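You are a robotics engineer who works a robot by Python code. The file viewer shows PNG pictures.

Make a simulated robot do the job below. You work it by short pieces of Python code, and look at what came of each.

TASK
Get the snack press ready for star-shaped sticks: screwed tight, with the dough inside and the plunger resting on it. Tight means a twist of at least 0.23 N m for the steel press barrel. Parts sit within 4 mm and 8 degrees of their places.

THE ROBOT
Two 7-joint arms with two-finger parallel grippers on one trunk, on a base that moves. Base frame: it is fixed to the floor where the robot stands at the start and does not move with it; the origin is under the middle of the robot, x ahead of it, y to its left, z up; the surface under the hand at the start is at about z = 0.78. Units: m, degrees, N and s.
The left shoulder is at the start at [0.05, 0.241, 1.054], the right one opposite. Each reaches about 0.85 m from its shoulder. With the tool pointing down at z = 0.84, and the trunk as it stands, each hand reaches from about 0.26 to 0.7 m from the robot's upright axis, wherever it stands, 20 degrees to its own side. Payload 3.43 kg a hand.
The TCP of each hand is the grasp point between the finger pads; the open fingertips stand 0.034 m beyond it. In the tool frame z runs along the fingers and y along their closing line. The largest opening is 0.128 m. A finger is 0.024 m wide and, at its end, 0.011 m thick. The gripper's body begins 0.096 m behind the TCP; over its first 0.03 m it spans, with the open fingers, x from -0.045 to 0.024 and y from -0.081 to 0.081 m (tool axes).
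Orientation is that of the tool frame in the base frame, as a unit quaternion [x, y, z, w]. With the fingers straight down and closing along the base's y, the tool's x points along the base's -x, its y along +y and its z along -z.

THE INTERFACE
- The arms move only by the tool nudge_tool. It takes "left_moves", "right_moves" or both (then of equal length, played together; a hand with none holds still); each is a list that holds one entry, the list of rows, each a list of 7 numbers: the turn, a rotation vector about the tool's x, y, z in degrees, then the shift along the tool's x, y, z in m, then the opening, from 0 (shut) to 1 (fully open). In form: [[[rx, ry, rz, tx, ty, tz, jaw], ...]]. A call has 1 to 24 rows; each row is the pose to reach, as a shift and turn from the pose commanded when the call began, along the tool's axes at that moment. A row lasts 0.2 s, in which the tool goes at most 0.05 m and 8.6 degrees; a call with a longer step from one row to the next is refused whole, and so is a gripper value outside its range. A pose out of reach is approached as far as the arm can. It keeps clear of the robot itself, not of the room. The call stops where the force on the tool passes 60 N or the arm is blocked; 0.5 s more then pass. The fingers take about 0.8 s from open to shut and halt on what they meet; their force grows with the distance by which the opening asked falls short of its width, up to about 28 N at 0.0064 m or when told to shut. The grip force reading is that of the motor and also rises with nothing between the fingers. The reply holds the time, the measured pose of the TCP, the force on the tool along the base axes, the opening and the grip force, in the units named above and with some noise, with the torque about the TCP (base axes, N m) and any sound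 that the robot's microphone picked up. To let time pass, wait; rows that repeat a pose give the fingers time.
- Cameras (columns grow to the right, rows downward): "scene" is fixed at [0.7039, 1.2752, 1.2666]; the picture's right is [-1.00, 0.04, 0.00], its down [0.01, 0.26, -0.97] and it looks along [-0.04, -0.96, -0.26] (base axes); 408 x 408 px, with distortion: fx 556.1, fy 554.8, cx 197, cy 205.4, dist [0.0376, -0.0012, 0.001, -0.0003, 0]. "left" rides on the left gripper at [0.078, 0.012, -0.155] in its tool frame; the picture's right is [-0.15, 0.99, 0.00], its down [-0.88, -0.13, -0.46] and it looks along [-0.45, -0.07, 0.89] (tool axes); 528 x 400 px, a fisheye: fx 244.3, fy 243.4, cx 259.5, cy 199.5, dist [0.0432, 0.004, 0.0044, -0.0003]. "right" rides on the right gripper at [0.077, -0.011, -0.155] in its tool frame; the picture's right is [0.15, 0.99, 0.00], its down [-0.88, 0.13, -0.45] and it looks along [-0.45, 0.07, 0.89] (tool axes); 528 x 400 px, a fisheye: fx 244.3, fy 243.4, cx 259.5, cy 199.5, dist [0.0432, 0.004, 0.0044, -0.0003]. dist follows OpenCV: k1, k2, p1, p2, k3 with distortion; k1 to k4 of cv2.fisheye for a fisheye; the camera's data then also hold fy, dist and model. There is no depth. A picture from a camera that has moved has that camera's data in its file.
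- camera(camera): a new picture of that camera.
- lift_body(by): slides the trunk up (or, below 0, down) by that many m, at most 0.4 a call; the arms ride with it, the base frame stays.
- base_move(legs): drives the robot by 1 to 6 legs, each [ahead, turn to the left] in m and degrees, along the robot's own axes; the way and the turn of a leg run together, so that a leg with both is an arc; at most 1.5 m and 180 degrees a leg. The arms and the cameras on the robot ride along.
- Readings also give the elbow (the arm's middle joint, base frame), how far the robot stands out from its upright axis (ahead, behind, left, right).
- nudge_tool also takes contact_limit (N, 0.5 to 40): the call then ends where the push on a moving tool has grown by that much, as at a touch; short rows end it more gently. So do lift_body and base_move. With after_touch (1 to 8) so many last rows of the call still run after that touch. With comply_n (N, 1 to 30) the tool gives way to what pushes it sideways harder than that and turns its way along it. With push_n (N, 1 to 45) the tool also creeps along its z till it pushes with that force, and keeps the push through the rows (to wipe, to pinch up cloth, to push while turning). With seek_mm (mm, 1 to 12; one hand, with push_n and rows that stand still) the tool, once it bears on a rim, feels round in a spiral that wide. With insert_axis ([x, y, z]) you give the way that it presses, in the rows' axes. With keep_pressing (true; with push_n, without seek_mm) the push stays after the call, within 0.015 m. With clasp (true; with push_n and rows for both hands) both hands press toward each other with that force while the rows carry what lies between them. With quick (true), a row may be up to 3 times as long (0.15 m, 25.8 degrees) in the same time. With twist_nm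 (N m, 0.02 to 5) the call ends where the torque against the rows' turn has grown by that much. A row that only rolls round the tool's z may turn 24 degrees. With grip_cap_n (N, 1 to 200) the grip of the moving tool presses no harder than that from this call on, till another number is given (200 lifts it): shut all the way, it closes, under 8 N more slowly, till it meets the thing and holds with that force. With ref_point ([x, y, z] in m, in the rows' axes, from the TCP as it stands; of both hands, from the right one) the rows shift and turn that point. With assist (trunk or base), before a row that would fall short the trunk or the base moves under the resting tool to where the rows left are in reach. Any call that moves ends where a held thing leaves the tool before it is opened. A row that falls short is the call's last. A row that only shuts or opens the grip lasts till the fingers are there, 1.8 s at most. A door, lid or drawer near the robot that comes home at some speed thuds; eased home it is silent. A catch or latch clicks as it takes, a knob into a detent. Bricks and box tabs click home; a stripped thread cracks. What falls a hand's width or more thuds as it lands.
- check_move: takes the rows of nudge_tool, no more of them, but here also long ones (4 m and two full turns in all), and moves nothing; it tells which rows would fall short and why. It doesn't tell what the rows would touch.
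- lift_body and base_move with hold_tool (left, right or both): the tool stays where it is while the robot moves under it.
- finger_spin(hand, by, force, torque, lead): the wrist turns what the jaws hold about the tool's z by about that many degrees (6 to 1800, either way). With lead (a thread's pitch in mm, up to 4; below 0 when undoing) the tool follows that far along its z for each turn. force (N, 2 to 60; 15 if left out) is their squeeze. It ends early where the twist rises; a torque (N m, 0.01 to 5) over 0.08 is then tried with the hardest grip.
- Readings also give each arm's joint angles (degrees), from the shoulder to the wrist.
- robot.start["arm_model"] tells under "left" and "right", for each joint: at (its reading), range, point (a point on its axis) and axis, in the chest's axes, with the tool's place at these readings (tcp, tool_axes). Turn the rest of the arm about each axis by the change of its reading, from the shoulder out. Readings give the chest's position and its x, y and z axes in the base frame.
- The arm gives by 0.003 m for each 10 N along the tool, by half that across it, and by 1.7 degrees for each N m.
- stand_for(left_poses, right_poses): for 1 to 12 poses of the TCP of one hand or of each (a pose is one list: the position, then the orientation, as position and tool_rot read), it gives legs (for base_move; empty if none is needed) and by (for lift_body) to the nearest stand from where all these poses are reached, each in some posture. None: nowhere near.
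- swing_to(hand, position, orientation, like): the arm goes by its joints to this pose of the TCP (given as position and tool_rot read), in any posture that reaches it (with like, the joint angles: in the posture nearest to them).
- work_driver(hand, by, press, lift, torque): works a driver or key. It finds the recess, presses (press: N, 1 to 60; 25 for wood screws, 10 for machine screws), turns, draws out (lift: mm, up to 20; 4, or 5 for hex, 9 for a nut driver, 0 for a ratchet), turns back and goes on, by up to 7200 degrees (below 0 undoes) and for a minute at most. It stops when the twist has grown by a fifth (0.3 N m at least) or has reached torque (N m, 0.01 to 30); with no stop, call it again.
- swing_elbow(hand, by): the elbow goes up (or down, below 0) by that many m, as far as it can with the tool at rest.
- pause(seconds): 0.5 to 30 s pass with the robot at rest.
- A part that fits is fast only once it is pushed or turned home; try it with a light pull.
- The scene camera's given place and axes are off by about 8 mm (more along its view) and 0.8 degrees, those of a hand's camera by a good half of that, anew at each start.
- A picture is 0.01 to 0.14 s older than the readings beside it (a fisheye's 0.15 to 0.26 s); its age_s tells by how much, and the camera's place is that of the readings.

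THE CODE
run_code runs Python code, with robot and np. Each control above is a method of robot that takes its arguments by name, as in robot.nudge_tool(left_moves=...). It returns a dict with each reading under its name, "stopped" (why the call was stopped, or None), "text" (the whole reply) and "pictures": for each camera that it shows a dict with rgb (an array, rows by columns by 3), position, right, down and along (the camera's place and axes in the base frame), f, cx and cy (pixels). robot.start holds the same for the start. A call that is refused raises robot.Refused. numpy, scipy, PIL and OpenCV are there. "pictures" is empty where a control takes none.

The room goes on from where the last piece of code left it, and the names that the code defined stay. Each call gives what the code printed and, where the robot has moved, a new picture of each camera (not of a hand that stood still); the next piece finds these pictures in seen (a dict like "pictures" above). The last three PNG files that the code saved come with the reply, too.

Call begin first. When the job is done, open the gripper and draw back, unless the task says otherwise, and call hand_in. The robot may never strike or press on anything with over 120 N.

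Request:
begin()

```text
The code runs in /workdir/runs/start0.
time: 0.0
left_position: [0.3961, 0.3048, 1.0983]
left_tool_rot: [0.001, 1.0, 0.001, 0.0]
left_wrist_force: [-0.6, -0.2, -0.2]
left_torque: [0.0, 0.0, 0.01]
left_grip_width: 0.128
left_grip_force: 0.1
left_joint angles: [-18.4, 136.4, 41.7, 92.7, 134.9, -99.6, 31.4]
left_elbow: [0.1371, 0.4483, 1.2728]
right_position: [0.4364, -0.0625, 1.1451]
right_tool_rot: [0.001, 1.0, 0.001, 0.001]
right_wrist_force: [-0.1, 0.4, 0.2]
right_torque: [-0.01, 0.02, 0.05]
right_grip_width: 0.1278
right_grip_force: 0.0
right_joint angles: [127.9, 12.3, -85.7, 64.9, -59.2, 115.2, -118.9]
right_elbow: [0.2916, -0.2872, 1.2462]
trunk travel left (down, up): [-0.225, 0.176]
robot x, y, heading: [0.0037, -0.0045, 0.3]
stands out: [0.482, 0.28, 0.52, 0.353]
chest position: [0.0014, 0.0004, 1.0548]
chest axes: [[1.0, 0.0, 0.0], [0.0, 1.0, 0.0], [0.0, 0.0, 1.0]]
at 0 s; pictures: scene, right, left
```

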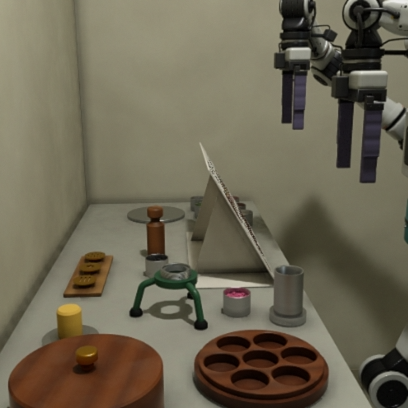

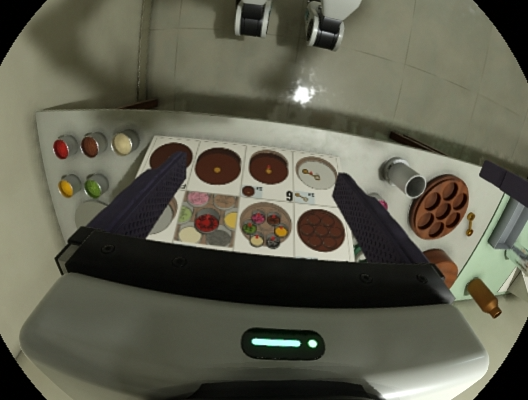

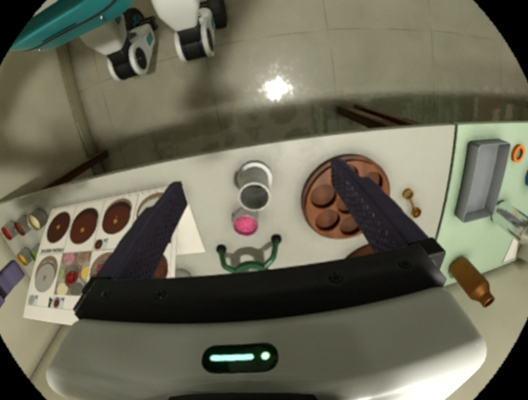

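```python
from PIL import Image
import numpy as np, cv2
print(robot.start.keys())
print(robot.start['arm_model'])
for k,p in robot.start['pictures'].items():
    print(k,{a:(b if a!='rgb' else b.shape) for a,b in p.items()})
def save(rgb,name,box=None,s=3):
    im=Image.fromarray(np.asarray(rgb).astype(np.uint8))
    if box: im=im.crop(box)
    im=im.resize((int(im.width*s),int(im.height*s)),Image.BICUBIC); im.save(name)
P=robot.start['pictures']
save(P['scene']['rgb'],'a.png',(0,130,408,408),3.5)
save(P['right']['rgb'],'b.png',(130,120,400,280),5)
save(P['left']['rgb'],'c.png',(130,120,450,300),4)
```

```text
dict_keys(['stopped', 'text', 'time', 'left_position', 'left_tool_rot', 'left_wrist_force', 'left_torque', 'left_grip_width', 'left_grip_force', 'left_joint angles', 'left_elbow', 'right_position', 'right_tool_rot', 'right_wrist_force', 'right_torque', 'right_grip_width', 'right_grip_force', 'right_joint angles', 'right_elbow', 'trunk travel left (down, up)', 'robot x, y, heading', 'stands out', 'chest position', 'chest axes', 'pictures', 'arm_model'])
{'left': {'at': [-18.42, 136.39, 41.69, 92.73, 134.88, -99.56, 31.41], 'range': [[-66.0, 170.0], [-23.0, 147.0], [-147.0, 147.0], [2.0, 144.0], [-164.0, 164.0], [-115.0, 115.0], [-172.0, 172.0]], 'point': [[0.05, 0.1768, 0.0], [0.05, 0.2412, 0.0], [0.0713, 0.3053, 0.0639], [0.138, 0.4453, 0.2169], [0.2242, 0.4093, 0.2468], [0.3959, 0.3045, 0.2807], [0.3959, 0.3045, 0.2257]], 'axis': [[0.0, -1.0, 0.0], [0.9488, 0.0, -0.316], [-0.2288, -0.6897, -0.687], [0.4682, 0.5407, -0.6989], [-0.8416, 0.5139, -0.1662], [-0.5211, -0.8535, 0.0001], [0.0, 0.0002, 1.0]], 'slides': [False, False, False, False, False, False, False], 'tcp': [0.3959, 0.3045, 0.0447], 'tool_axes': [[-1.0, 0.0, 0.0], [0.0, 1.0, -0.0002], [0.0, -0.0002, -1.0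]]}, 'right': {'at': [127.94, 12.32, -85.74, 64.87, -59.19, 115.16, -118.93], 'range': [[-66.0, 170.0], [-23.0, 147.0], [-147.0, 147.0], [2.0, 144.0], [-164.0, 164.0], [-115.0, 115.0], [-172.0, 172.0]], 'point': [[0.05, -0.1767, 0.0], [0.05, -0.2411, 0.0], [0.1217, -0.261, 0.0559], [0.2913, -0.2878, 0.19], [0.3462, -0.224, 0.2402], [0.4355, -0.0626, 0.3273], [0.4356, -0.0625, 0.2723]], 'axis': [[0.0, -1.0, 0.0], [0.6149, 0.0, -0.7886], [0.7704, -0.2134, 0.6007], [-0.6257, -0.0726, 0.7767], [0.4378, 0.7914, 0.4266], [-0.875, 0.4841, -0.0001], [0.0009, 0.0013, -1.0]], 'slides': [False, False, False, False, False, False, False], 'tcp': [0.4357, -0.0622, 0.0913], 'tool_axes': [[-1.0, 0.0004, -0.0009], [0.0004, 1.0, 0.0013], [0.0009, 0.0013, -1.0]]}}
scene {'position': array([0.7039, 1.2752, 1.2666]), 'right': array([-0.9992,  0.0391,  0.    ]), 'down': array([ 0.0103,  0.2617, -0.9651]), 'along': array([-0.0378, -0.9643, -0.2619]), 'f': 556.1, 'cx': 197.0, 'cy': 205.4, 'fy': 554.8, 'dist': array([ 0.0376, -0.0012,  0.001 , -0.0003,  0.    ]), 'model': 'radial', 'age_s': 0.064, 'rgb': (408, 408, 3)}
right {'position': array([ 0.3582, -0.0735,  1.2993]), 'right': array([-0.1459,  0.9893, -0.0015]), 'down': array([0.8808, 0.1307, 0.4552]), 'along': array([ 0.4505,  0.0651, -0.8904]), 'f': 244.3, 'cx': 259.5, 'cy': 199.5, 'fy': 243.4, 'dist': array([ 0.0432,  0.004 ,  0.0044, -0.0003]), 'model': 'fisheye', 'age_s': 0.229, 'rgb': (400, 528, 3)}
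left {'position': array([0.3187, 0.3165, 1.2546]), 'right': array([ 1.443e-01,  9.895e-01, -4.000e-04]), 'down': array([ 0.8814, -0.1284,  0.4545]), 'along': array([ 0.4497, -0.0659, -0.8908]), 'f': 244.3, 'cx': 259.5, 'cy': 199.5, 'fy': 243.4, 'dist': array([ 0.0432,  0.004 ,  0.0044, -0.0003]), 'model': 'fisheye', 'age_s': 0.196, 'rgb': (400, 528, 3)}
at 0 s; pictures: a.png, b.png, c.png
```

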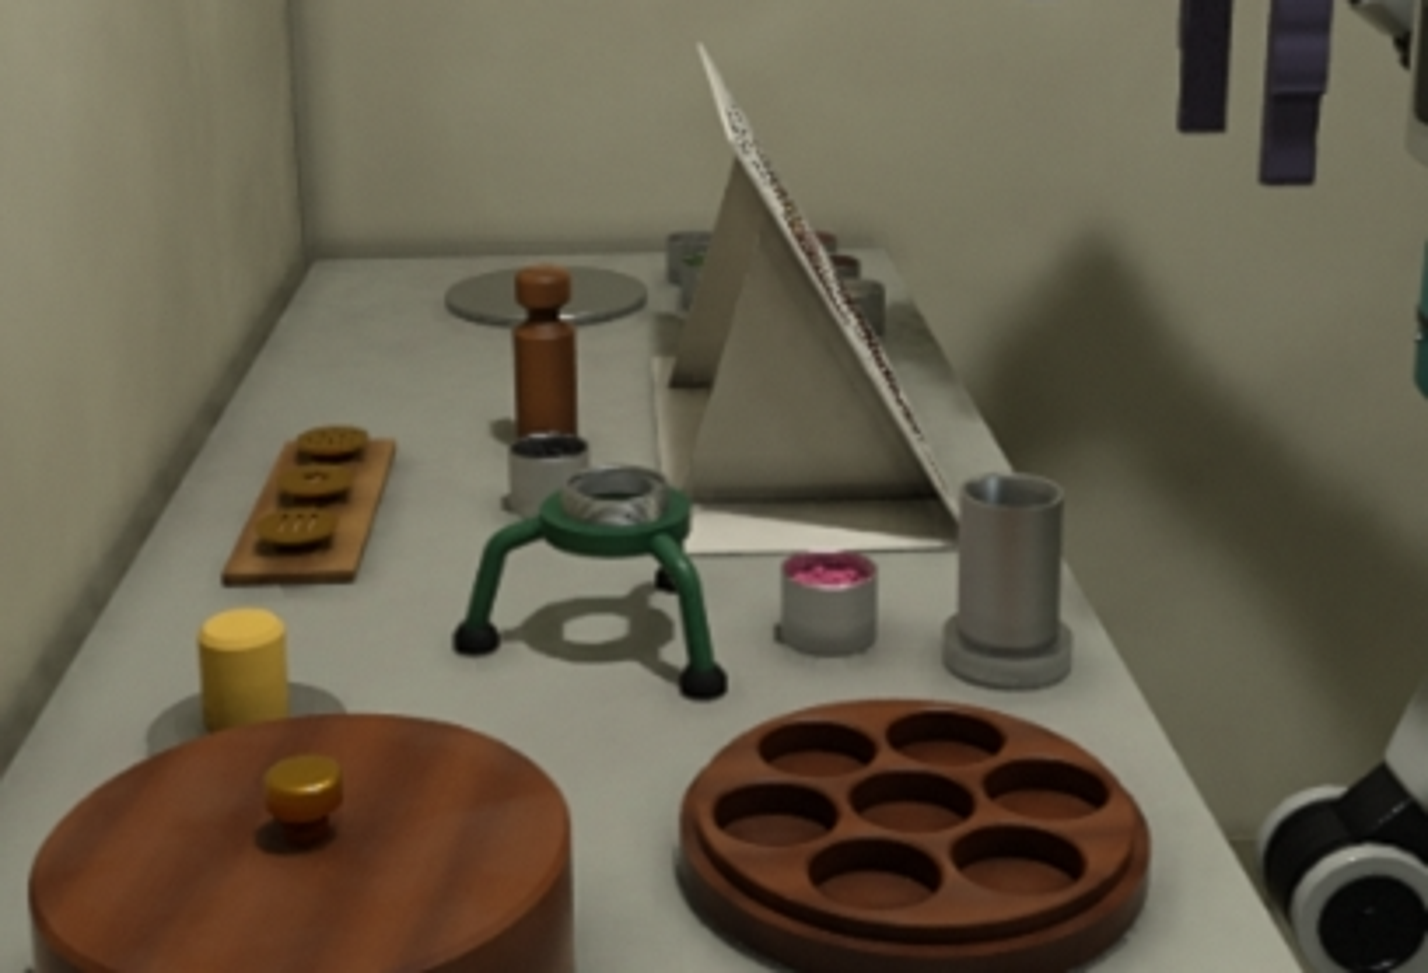

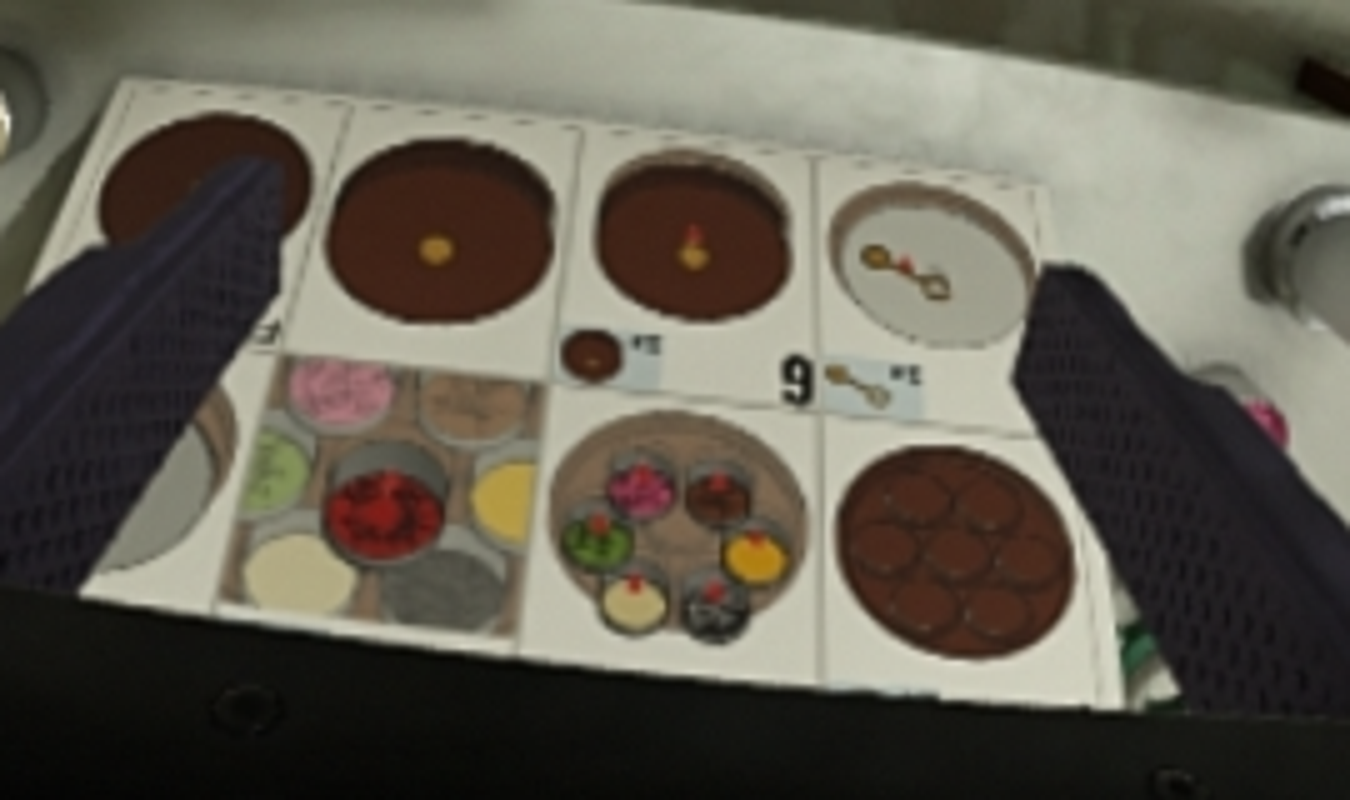

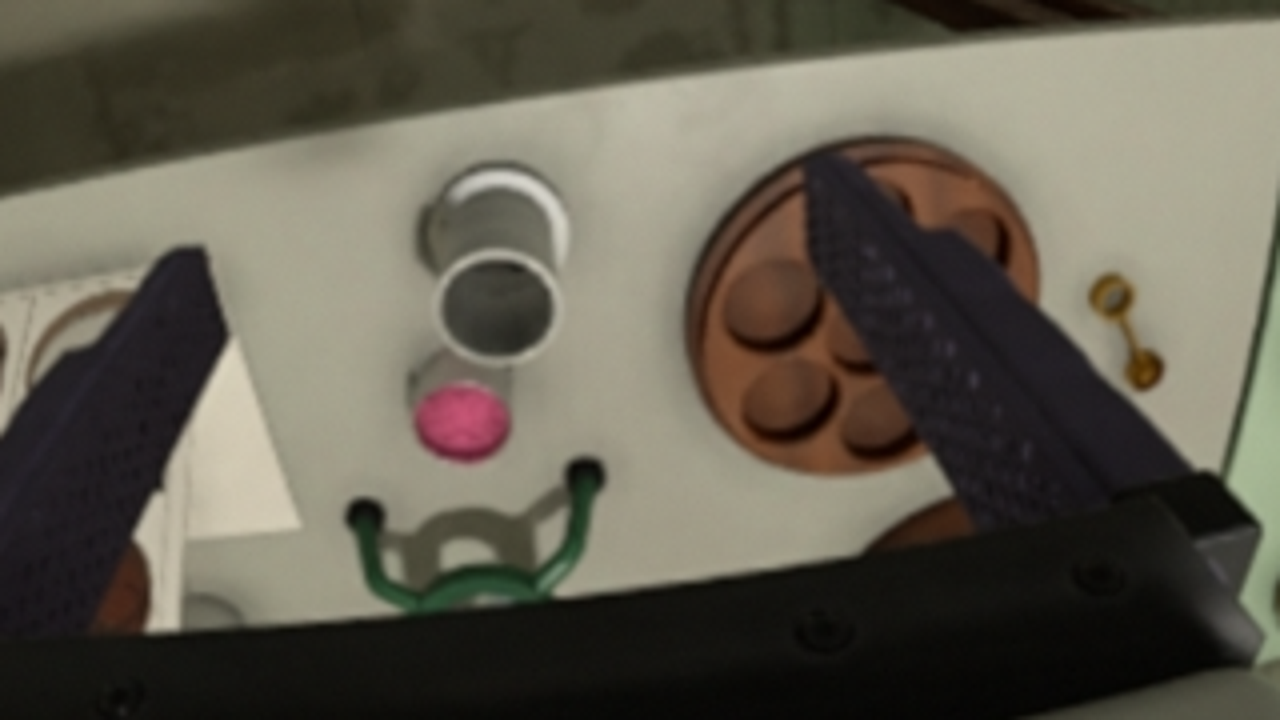

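```python
from scipy.spatial.transform import Rotation as R
def ray(p,u,v):
    K=np.array([[p['f'],0,p['cx']],[0,p['fy'],p['cy']],[0,0,1.]])
    pt=np.array([[[u,v]]],float)
    if p['model']=='fisheye': n=cv2.fisheye.undistortPoints(pt,K,np.array(p['dist'],float))[0,0]
    else: n=cv2.undistortPoints(pt,K,np.array(p['dist'],float))[0,0]
    d=n[0]*np.array(p['right'])+n[1]*np.array(p['down'])+np.array(p['along'])
    return np.array(p['position']),d/np.linalg.norm(d)
def atz(p,u,v,z):
    o,d=ray(p,u,v); return o+d*(z-o[2])/d[2]
def proj(p,X):
    X=np.atleast_2d(np.array(X,float))-p['position']
    C=np.stack([X@p['right'],X@p['down'],X@p['along']],1)
    K=np.array([[p['f'],0,p['cx']],[0,p['fy'],p['cy']],[0,0,1.]])
    if p['model']=='fisheye':
        r=np.hypot(C[:,0],C[:,1]); th=np.arctan2(r,C[:,2]); k=p['dist']
        td=th*(1+k[0]*th**2+k[1]*th**4+k[2]*th**6+k[3]*th**8)
        s=td/np.maximum(r,1e-9)
        return np.stack([p['f']*C[:,0]*s+p['cx'],p['fy']*C[:,1]*s+p['cy']],1)
    return cv2.projectPoints(C,np.zeros(3),np.zeros(3),K,np.array(p['dist'],float))[0][:,0]
def tri(obs):
    A=np.zeros((3,3));b=np.zeros(3)
    for p,u,v in obs:
        o,d=ray(p,u,v); M=np.eye(3)-np.outer(d,d); A+=M;b+=M@o
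    X=np.linalg.solve(A,b)
    return X,[np.round(proj(p,X)[0]-[u,v],1) for p,u,v in obs]
np.set_printoptions(precision=4,suppress=True,linewidth=150)
S=P['scene'];L=P['left']
def sc(x,y): return (S,x/3.5-0.36,130+y/3.5-0.36)
def lc(x,y): return (L,130+x/4-0.375,120+y/4-0.375)
print('barrel top',tri([sc(1012,491),lc(498,306)]))
print('pink top',tri([sc(830,570),lc(463,421)]))
print('foot1',tri([sc(703,680),lc(584,475)]))
print('foot2',tri([sc(668,575),lc(365,513)]))
for n,(x,y,z) in dict(foot3=(476,638,.79),ring=(614,485,.87),d1=(295,525,.8),d2=(315,483,.8),d3=(332,440,.8),dough=(245,730,.785),plunger=(547,440,.78),blk=(549,505,.78),barrel=(1008,660,.78)).items():
    print(n,atz(*sc(x,y),z))
print(robot.start['text'])
```

```text
barrel top (array([0.4959, 0.283 , 0.8713]), [array([-3.7, -2.2]), array([ 1.1, -4.5])])
pink top (array([0.5904, 0.2479, 0.8111]), [array([-3.2, -2.5]), array([ 0.8, -3.7])])
foot1 (array([0.6646, 0.3067, 0.7731]), [array([-2.8, -2.4]), array([ 0.6, -2.8])])
foot2 (array([0.6783, 0.1672, 0.7717]), [array([-1.7, -1.7]), array([ 0.5, -2. ])])
foot3 [0.783  0.2953 0.79  ]
ring [0.7068 0.2745 0.87  ]
d1 [0.9024 0.1557 0.8   ]
d2 [0.9005 0.0862 0.8   ]
d3 [0.9006 0.0063 0.8   ]
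dough [0.8923 0.3831 0.785 ]
plunger [ 0.7553 -0.0415  0.78  ]
blk [0.7501 0.0811 0.78  ]
barrel [0.4932 0.3128 0.78  ]
time: 0.0
left_position: [0.3961, 0.3048, 1.0983]
left_tool_rot: [0.001, 1.0, 0.001, 0.0]
left_wrist_force: [-0.6, -0.2, -0.2]
left_torque: [0.0, 0.0, 0.01]
left_grip_width: 0.128
left_grip_force: 0.1
left_joint angles: [-18.4, 136.4, 41.7, 92.7, 134.9, -99.6, 31.4]
left_elbow: [0.1371, 0.4483, 1.2728]
right_position: [0.4364, -0.0625, 1.1451]
right_tool_rot: [0.001, 1.0, 0.001, 0.001]
right_wrist_force: [-0.1, 0.4, 0.2]
right_torque: [-0.01, 0.02, 0.05]
right_grip_width: 0.1278
right_grip_force: 0.0
right_joint angles: [127.9, 12.3, -85.7, 64.9, -59.2, 115.2, -118.9]
right_elbow: [0.2916, -0.2872, 1.2462]
trunk travel left (down, up): [-0.225, 0.176]
robot x, y, heading: [0.0037, -0.0045, 0.3]
stands out: [0.482, 0.28, 0.52, 0.353]
chest position: [0.0014, 0.0004, 1.0548]
chest axes: [[1.0, 0.0, 0.0], [0.0, 1.0, 0.0], [0.0, 0.0, 1.0]]
at 0 s; pictures: none, as the robot has not moved
```

```python
state=dict(robot.start)
JAW={'left':1.0,'right':1.0}
def upd(r):
    for k,v in r.items():
        if k!='pictures': state[k]=v
    return r
def pose(h): return np.array(state[h+'_position'],float),R.from_quat(state[h+'_tool_rot'])
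DOWN=R.from_quat([0,1,0,0])
def ori(yaw=0,pitch=0,roll=0):
    # pitch>0: fingers point ahead (along the yawed +x)
    return R.from_euler('z',yaw,degrees=True)*R.from_euler('y',-pitch,degrees=True)*R.from_euler('x',roll,degrees=True)*DOWN
def rows_to(h,p,q=None,jaw=None,step=0.03,ang=6,nmin=1):
    p0,q0=pose(h)
    if q is None: rv=np.zeros(3)
    else: rv=(q0.inv()*q).as_rotvec(degrees=True)
    t=q0.inv().apply(np.array(p,float)-p0)
    n=max(nmin,int(np.ceil(np.linalg.norm(t)/step)),int(np.ceil(np.linalg.norm(rv)/ang)))
    j=JAW[h] if jaw is None else jaw
    return [[*(rv*i/n),*(t*i/n),j] for i in range(1,n+1)]
def brief(h,r=None):
    r=r or state
    p,q=pose(h)
    print(h,'t',r['time'],'p',p,'z',q.apply([0,0,1]).round(3),'yaw',round(np.degrees(np.arctan2(-q.apply([0,1,0])[0],q.apply([0,1,0])[1])),1),'F',r[h+'_wrist_force'],'T',r[h+'_torque'],'w',r[h+'_grip_width'],'g',r[h+'_grip_force'],'stop',r['stopped'])
def extra(r):
    for l in r['text'].split('\n'):
        if not any(l.startswith(k) for k in ('time','left_','right_','trunk travel','robot x','stands out','chest ')) and l.strip(): print('  >',l)
def nudge(h,rows,quiet=False,**kw):
    r=upd(robot.nudge_tool(**{h+'_moves':[[list(map(float,x)) for x in rows]]},**kw))
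    JAW[h]=rows[-1][6]
    if not quiet: brief(h,r); extra(r)
    return r
def move(h,p,q=None,jaw=None,step=0.03,ang=6,nmin=1,quiet=False,**kw):
    while True:
        rows=rows_to(h,p,q,jaw,step,ang,nmin)
        r=nudge(h,rows[:24],quiet=quiet,**kw)
        if len(rows)<=24 or r['stopped']: return r
def check(h,p,q=None):
    rows=rows_to(h,p,q,step=0.06,ang=12)
    r=robot.check_move(**{h+'_moves':[[list(map(float,x)) for x in rows]]})
    print(r['text']); return r
def cam(c):
    r=robot.camera(camera=c)
    return r['pictures'][c]
check('left',[0.6,0.28,1.06],ori(0,20))
r=move('left',[0.6,0.28,1.06],ori(0,20))
print(r['text'], r['pictures'].keys())
```

```text
every row is in reach
left t 1.9 p [0.5989 0.2801 1.0587] z [ 0.335 -0.004 -0.942] yaw -0.0 F [-0.6, -0.8, 0.9] T [0.02, 0.0, -0.02] w 0.128 g 0.0 stop None
  > left joints allow a turn about the tool's z of: [200.0, -140.0]
time: 1.9
left_position: [0.5989, 0.2801, 1.0587]
left_tool_rot: [0.0, 0.985, -0.002, 0.17]
left_wrist_force: [-0.6, -0.8, 0.9]
left_torque: [0.02, 0.0, -0.02]
left_grip_width: 0.128
left_grip_force: 0.0
left_joint angles: [-45.2, 146.5, 54.8, 69.4, 117.3, -79.3, 26.8]
left_elbow: [0.2443, 0.3972, 1.2357]
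right_position: [0.4365, -0.0626, 1.1451]
right_tool_rot: [0.001, 1.0, 0.001, 0.001]
right_wrist_force: [-0.4, -0.3, 0.2]
right_torque: [0.01, 0.02, 0.03]
right_grip_width: 0.1278
right_grip_force: 0.0
right_joint angles: [127.9, 12.3, -85.8, 64.9, -59.2, 115.1, -118.9]
right_elbow: [0.2916, -0.2872, 1.2462]
left joints allow a turn about the tool's z of: [200.0, -140.0]
trunk travel left (down, up): [-0.225, 0.176]
robot x, y, heading: [0.0037, -0.0045, 0.3]
stands out: [0.622, 0.28, 0.472, 0.353]
chest position: [0.0014, 0.0004, 1.0551]
chest axes: [[1.0, 0.0, 0.0], [0.0, 1.0, 0.0], [0.0, 0.0, 1.0]] dict_keys([])
at 2 s; pictures: scene, left
```

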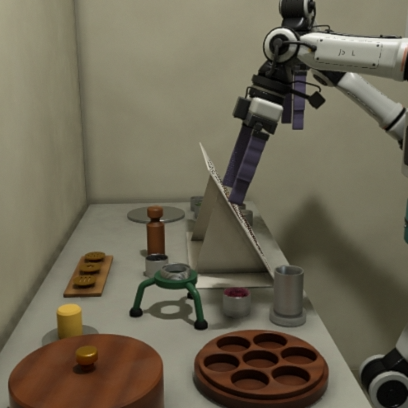

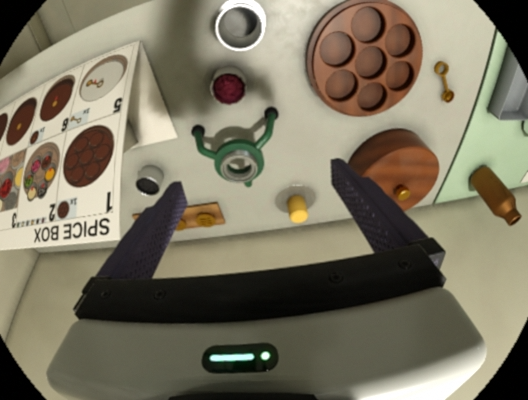

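```python
L1=seen['left'];S1=seen['scene']
save(L1['rgb'],'a.png',(120,90,340,250),6)
save(L1['rgb'],'b.png',(180,0,300,120),7)
save(S1['rgb'],'c.png',(50,195,230,345),7)
```

```text
at 2 s; pictures: a.png, b.png, c.png
```

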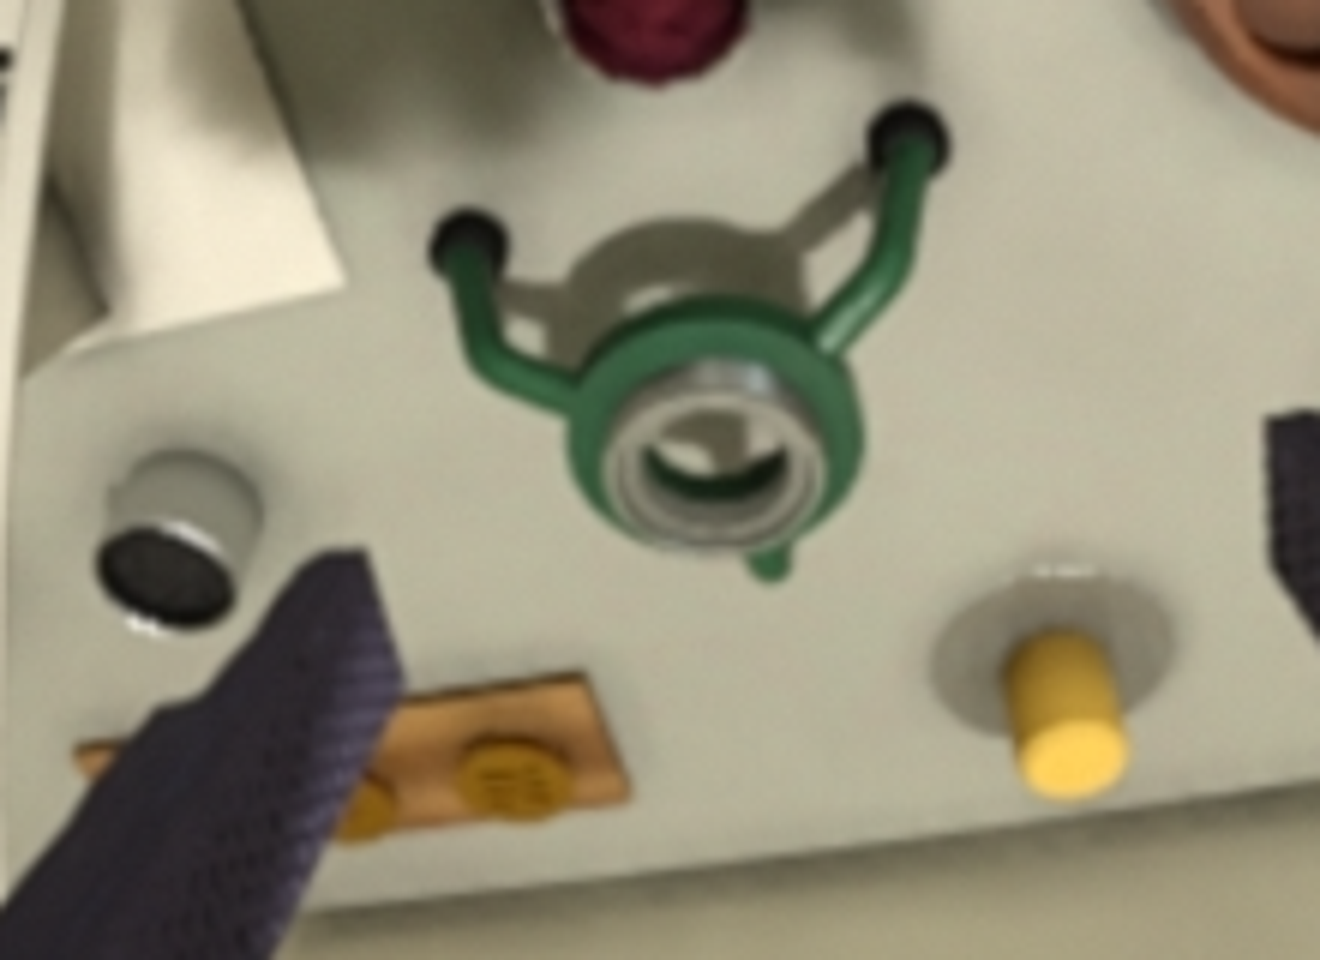

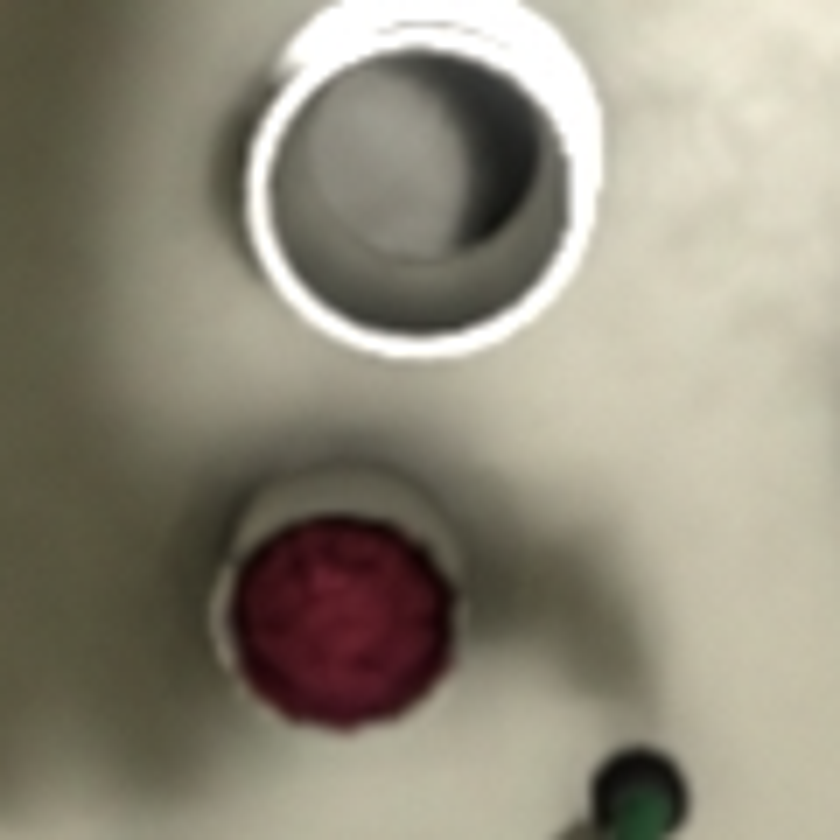

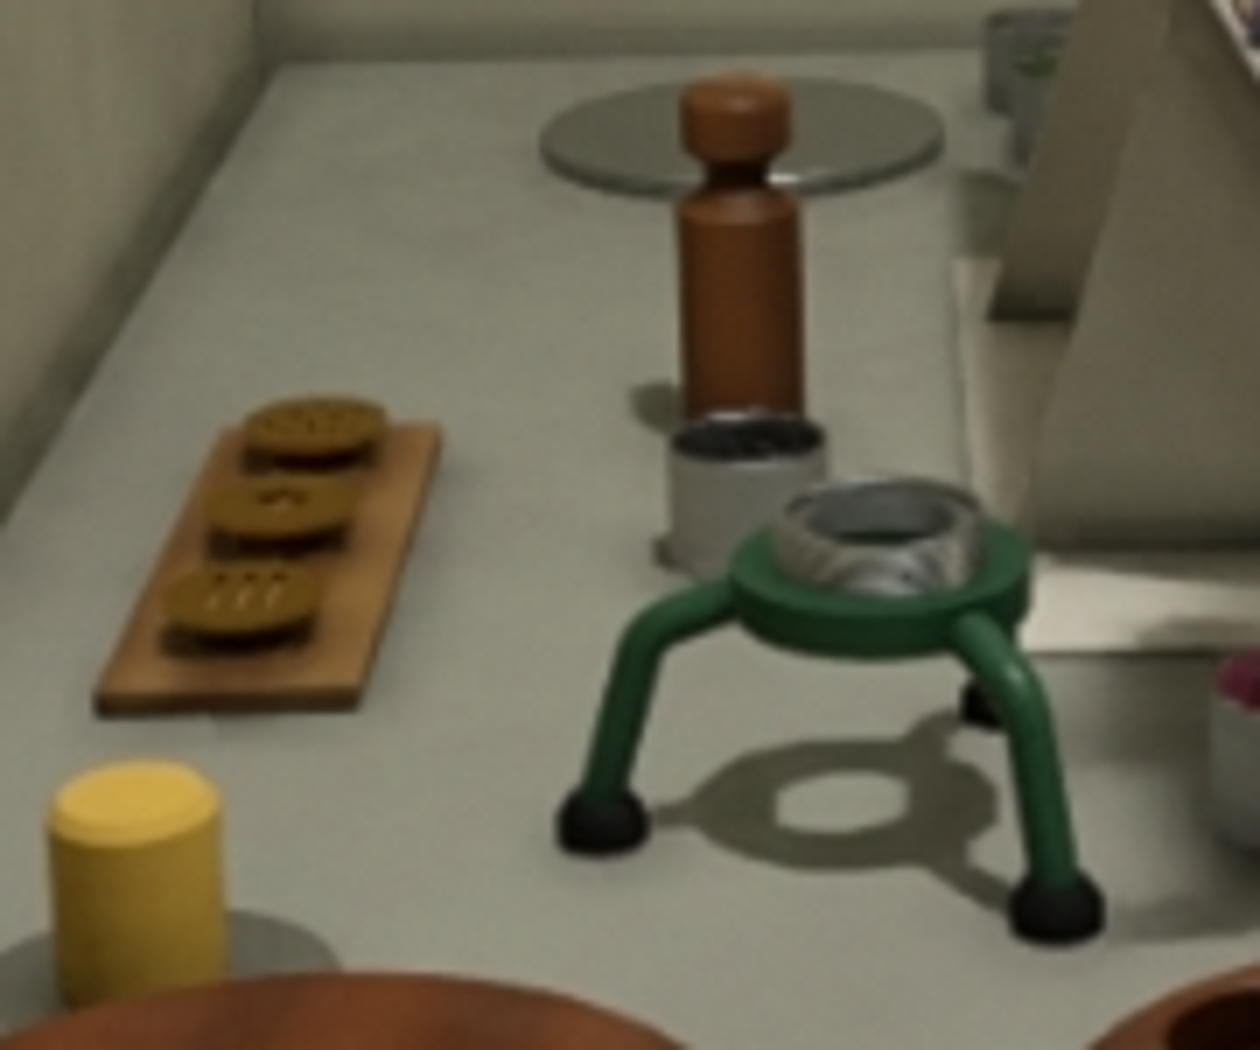

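```python
def crop(p,box,s): return lambda x,y:(p,box[0]+(x+0.5)/s-0.5,box[1]+(y+0.5)/s-0.5)
a=crop(L1,(120,90),6);b=crop(L1,(180,0),7);c=crop(S1,(50,195),7)
print('foot1',tri([a(908,142),lc(584,475)]),tri([a(908,142),c(1056,905)]))
print('foot2',tri([a(470,245),lc(365,513)]))
print('barrel top',tri([b(421,192),lc(498,306)]),tri([b(421,192),sc(1012,491)]))
print('neck',tri([a(716,468),c(880,512)]))
print('dough top',tri([a(1072,758),c(135,797)]))
print('d1',tri([a(515,778),c(243,595)]))
print('board corners',tri([a(585,675),c(358,695)]),tri([a(632,795),c(97,695)]))
print('black',tri([a(166,578),c(748,438)]))
print('wheel',atz(S,390,392,0.08))
for uv in [(200,30),(195,55),(135,70),(125,75)]: print(uv,atz(L,*uv,0.08))
print('edge',atz(L,255,141,0.77),atz(L,400,125,0.77),atz(L,130,168,0.77))
print('leg',atz(L,338,106,0.0),atz(L,107,153,0.0))
q=list(DOWN.as_quat())
print(robot.stand_for(left_poses=[[0.9,0.09,0.81]+q,[0.9,0.36,0.82]+q,[0.72,0.23,0.98]+q,[0.75,-0.04,0.9]+q])['text'])
save(L['rgb'],'a.png',None,2.5)
```

```text
foot1 (array([0.6908, 0.3037, 0.7487]), [array([-0.,  0.]), array([ 0., -0.])]) (array([0.6679, 0.3056, 0.7731]), [array([ 0.7, -5.3]), array([-4.4, -2.5])])
foot2 (array([0.7018, 0.1561, 0.7493]), [array([ 0.6, -0.2]), array([-0.5,  0.1])])
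barrel top (array([0.5091, 0.2786, 0.8612]), [array([0.2, 0. ]), array([-0.1, -0. ])]) (array([0.4985, 0.2812, 0.8681]), [array([ 0.8, -8.4]), array([-5.2, -1. ])])
neck (array([0.7127, 0.2403, 0.8636]), [array([ 0.5, -5.1]), array([-3.1, -2.8])])
dough top (array([0.9042, 0.3379, 0.8268]), [array([ 0.3, -3.3]), array([-2.6, -3.2])])
d1 (array([0.9143, 0.1134, 0.7911]), [array([ 0.5, -3.9]), array([-2.6, -3.5])])
board corners (array([0.8749, 0.1533, 0.7742]), [array([ 0.5, -4.4]), array([-3.1, -3.7])]) (array([0.9534, 0.1531, 0.7754]), [array([ 0.4, -3.7]), array([-2.6, -3.6])])
black (array([0.7587, 0.0342, 0.8127]), [array([ 0.6, -5.5]), array([-3.2, -3.6])])
wheel [-0.0652 -0.4815  0.08  ]
(200, 30) [0.0199 0.0883 0.08  ]
(195, 55) [0.1317 0.045  0.08  ]
(135, 70) [ 0.1239 -0.2661  0.08  ]
(125, 75) [ 0.132  -0.3265  0.08  ]
edge [0.4307 0.2908 0.77  ] [0.4278 0.6067 0.77  ] [0.441  0.0008 0.77  ]
leg [0.4749 0.7005 0.    ] [ 0.5144 -0.6261  0.    ]
legs: [[0.0, 33.7], [0.2704, 0.0], [0.0, -93.7]]
by: -0.1
at 2 s; pictures: scene, a.png
```

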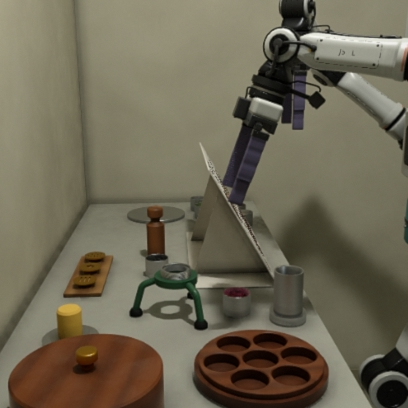

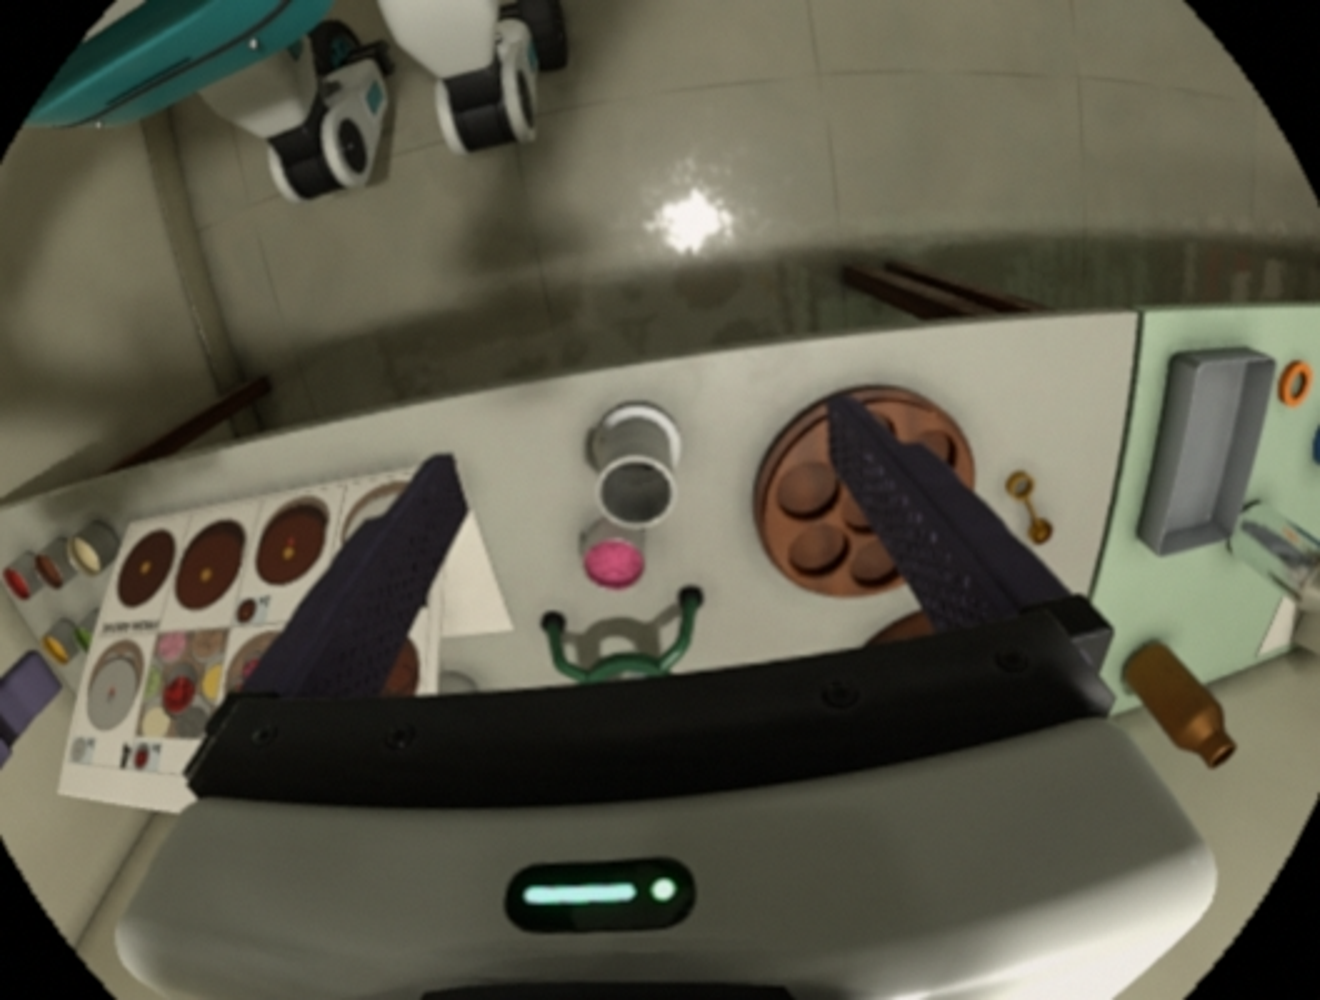

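```python
views=[]
def snap(h='left'):
    robot.pause(seconds=0.5)
    r=upd(robot.camera(camera=h))
    p=r['pictures'][h]; p['tcp'],p['rot']=pose(h); p['hand']=h
    views.append(p); return p
print('card top',tri([(L1,119,241),(S1,200,142)]))
print('card bottom',tri([(L1,139,41),(S1,274,281)]))
v=snap()
print(robot.camera(camera='left')['text'][:300])
for p_,q_ in [([0.62,0.36,1.02],ori(-35,15)),([0.6,0.33,1.02],ori(-70,5)),([0.58,0.25,1.0],ori(25,10))]:
    check('left',p_,q_)
```

```text
card top (array([0.643 , 0.1364, 1.0755]), [array([-1.7, 20.5]), array([4.9, 8.3])])
card bottom (array([0.4932, 0.1174, 0.7759]), [array([-0.1, -5. ]), array([-3.5, -0.9])])
taken
every row is in reach
left hand would fall short: row 6 (row 6: joint 1, 2 at its end (1 is at the shoulder); short by 0.01 m and 12.0 degrees; another posture of the arm reaches the last pose; with assist the robot looks for a place from which the rows are in reach)
every row is in reach
at 2 s; pictures: scene
```

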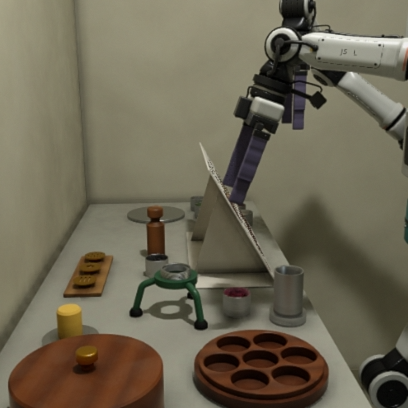

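```python
AM=robot.start['arm_model']
def fk(h,ang,chest=None,axes=None):
    m=AM[h]; Rm=np.eye(3); t=np.zeros(3); pts=[]
    for i in range(7):
        p=np.array(m['point'][i]);a=np.array(m['axis'][i]);a=a/np.linalg.norm(a)
        pts.append(Rm@p+t)
        Ri=R.from_rotvec(a*np.radians(ang[i]-m['at'][i])).as_matrix()
        t=t+Rm@(p-Ri@p); Rm=Rm@Ri
    tcp=Rm@np.array(m['tcp'])+t
    T=Rm@np.array(m['tool_axes']).T
    c=np.array(state['chest position'] if chest is None else chest); A=np.array(state['chest axes'] if axes is None else axes).T
    return c+A@tcp,R.from_matrix(A@T),np.array([c+A@x for x in pts])
for h in ('left','right'):
    p,q,pts=fk(h,state[h+'_joint angles']); print(p,q.as_quat(),pose(h)[0],pts[3],state[h+'_elbow'])
o,d=ray(L1,119,241)
for s in np.arange(0.25,0.5,0.025): print(o+d*s,proj(S1,o+d*s),proj(L,o+d*s))
for p_,q_ in [([0.62,0.36,1.02],ori(-30,15))]:
    move('left',p_,q_); v=snap(); save(v['rgb'],'a.png',None,2.5)
move('left',[0.58,0.27,1.0],ori(25,10)); v=snap(); save(v['rgb'],'b.png',None,2.5)
```

```text
[0.601  0.2803 1.0611] [ 0.0003  0.9854 -0.0017  0.1705] [0.5989 0.2801 1.0587] [0.2493 0.399  1.2354] [0.2443, 0.3972, 1.2357]
[ 0.4373 -0.0616  1.1458] [0.0005 1.     0.0004 0.0003] [ 0.4365 -0.0626  1.1451] [ 0.2929 -0.2873  1.2449] [0.2916, -0.2872, 1.2462]
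[0.6315 0.1409 1.0597] [[210.5273 158.1851]] [[175.3697 336.2244]]
[0.6473 0.1257 1.0477] [[202.5089 162.573 ]] [[172.1987 335.0401]]
[0.6632 0.1106 1.0357] [[194.7234 166.8329]] [[169.3702 333.9695]]
[0.679  0.0954 1.0237] [[187.1604 170.9707]] [[166.8322 332.9973]]
[0.6949 0.0802 1.0117] [[179.8101 174.9916]] [[164.5425 332.1109]]
[0.7107 0.065  0.9997] [[172.6632 178.9007]] [[162.4667 331.2995]]
[0.7265 0.0499 0.9877] [[165.7112 182.7029]] [[160.5764 330.5543]]
[0.7424 0.0347 0.9757] [[158.9458 186.4025]] [[158.848  329.8675]]
[0.7582 0.0195 0.9637] [[152.3593 190.004 ]] [[157.2618 329.2326]]
[0.7741 0.0044 0.9517] [[145.9445 193.5112]] [[155.8008 328.6441]]
left t 4.1 p [0.6205 0.3587 1.0227] z [ 0.229 -0.131 -0.964] yaw -30.1 F [-0.8, -0.6, -0.7] T [0.04, 0.0, -0.01] w 0.128 g 0.0 stop None
  > left joints allow a turn about the tool's z of: [150.0, -190.0]
left t 7.0 p [0.5797 0.2709 0.9992] z [ 0.164  0.078 -0.983] yaw 25.6 F [-0.2, 0.8, -0.8] T [-0.01, -0.03, -0.01] w 0.128 g 0.1 stop None
  > left joints allow a turn about the tool's z of: [230.0, -110.0]
at 7 s; pictures: scene, left, a.png, b.png
```

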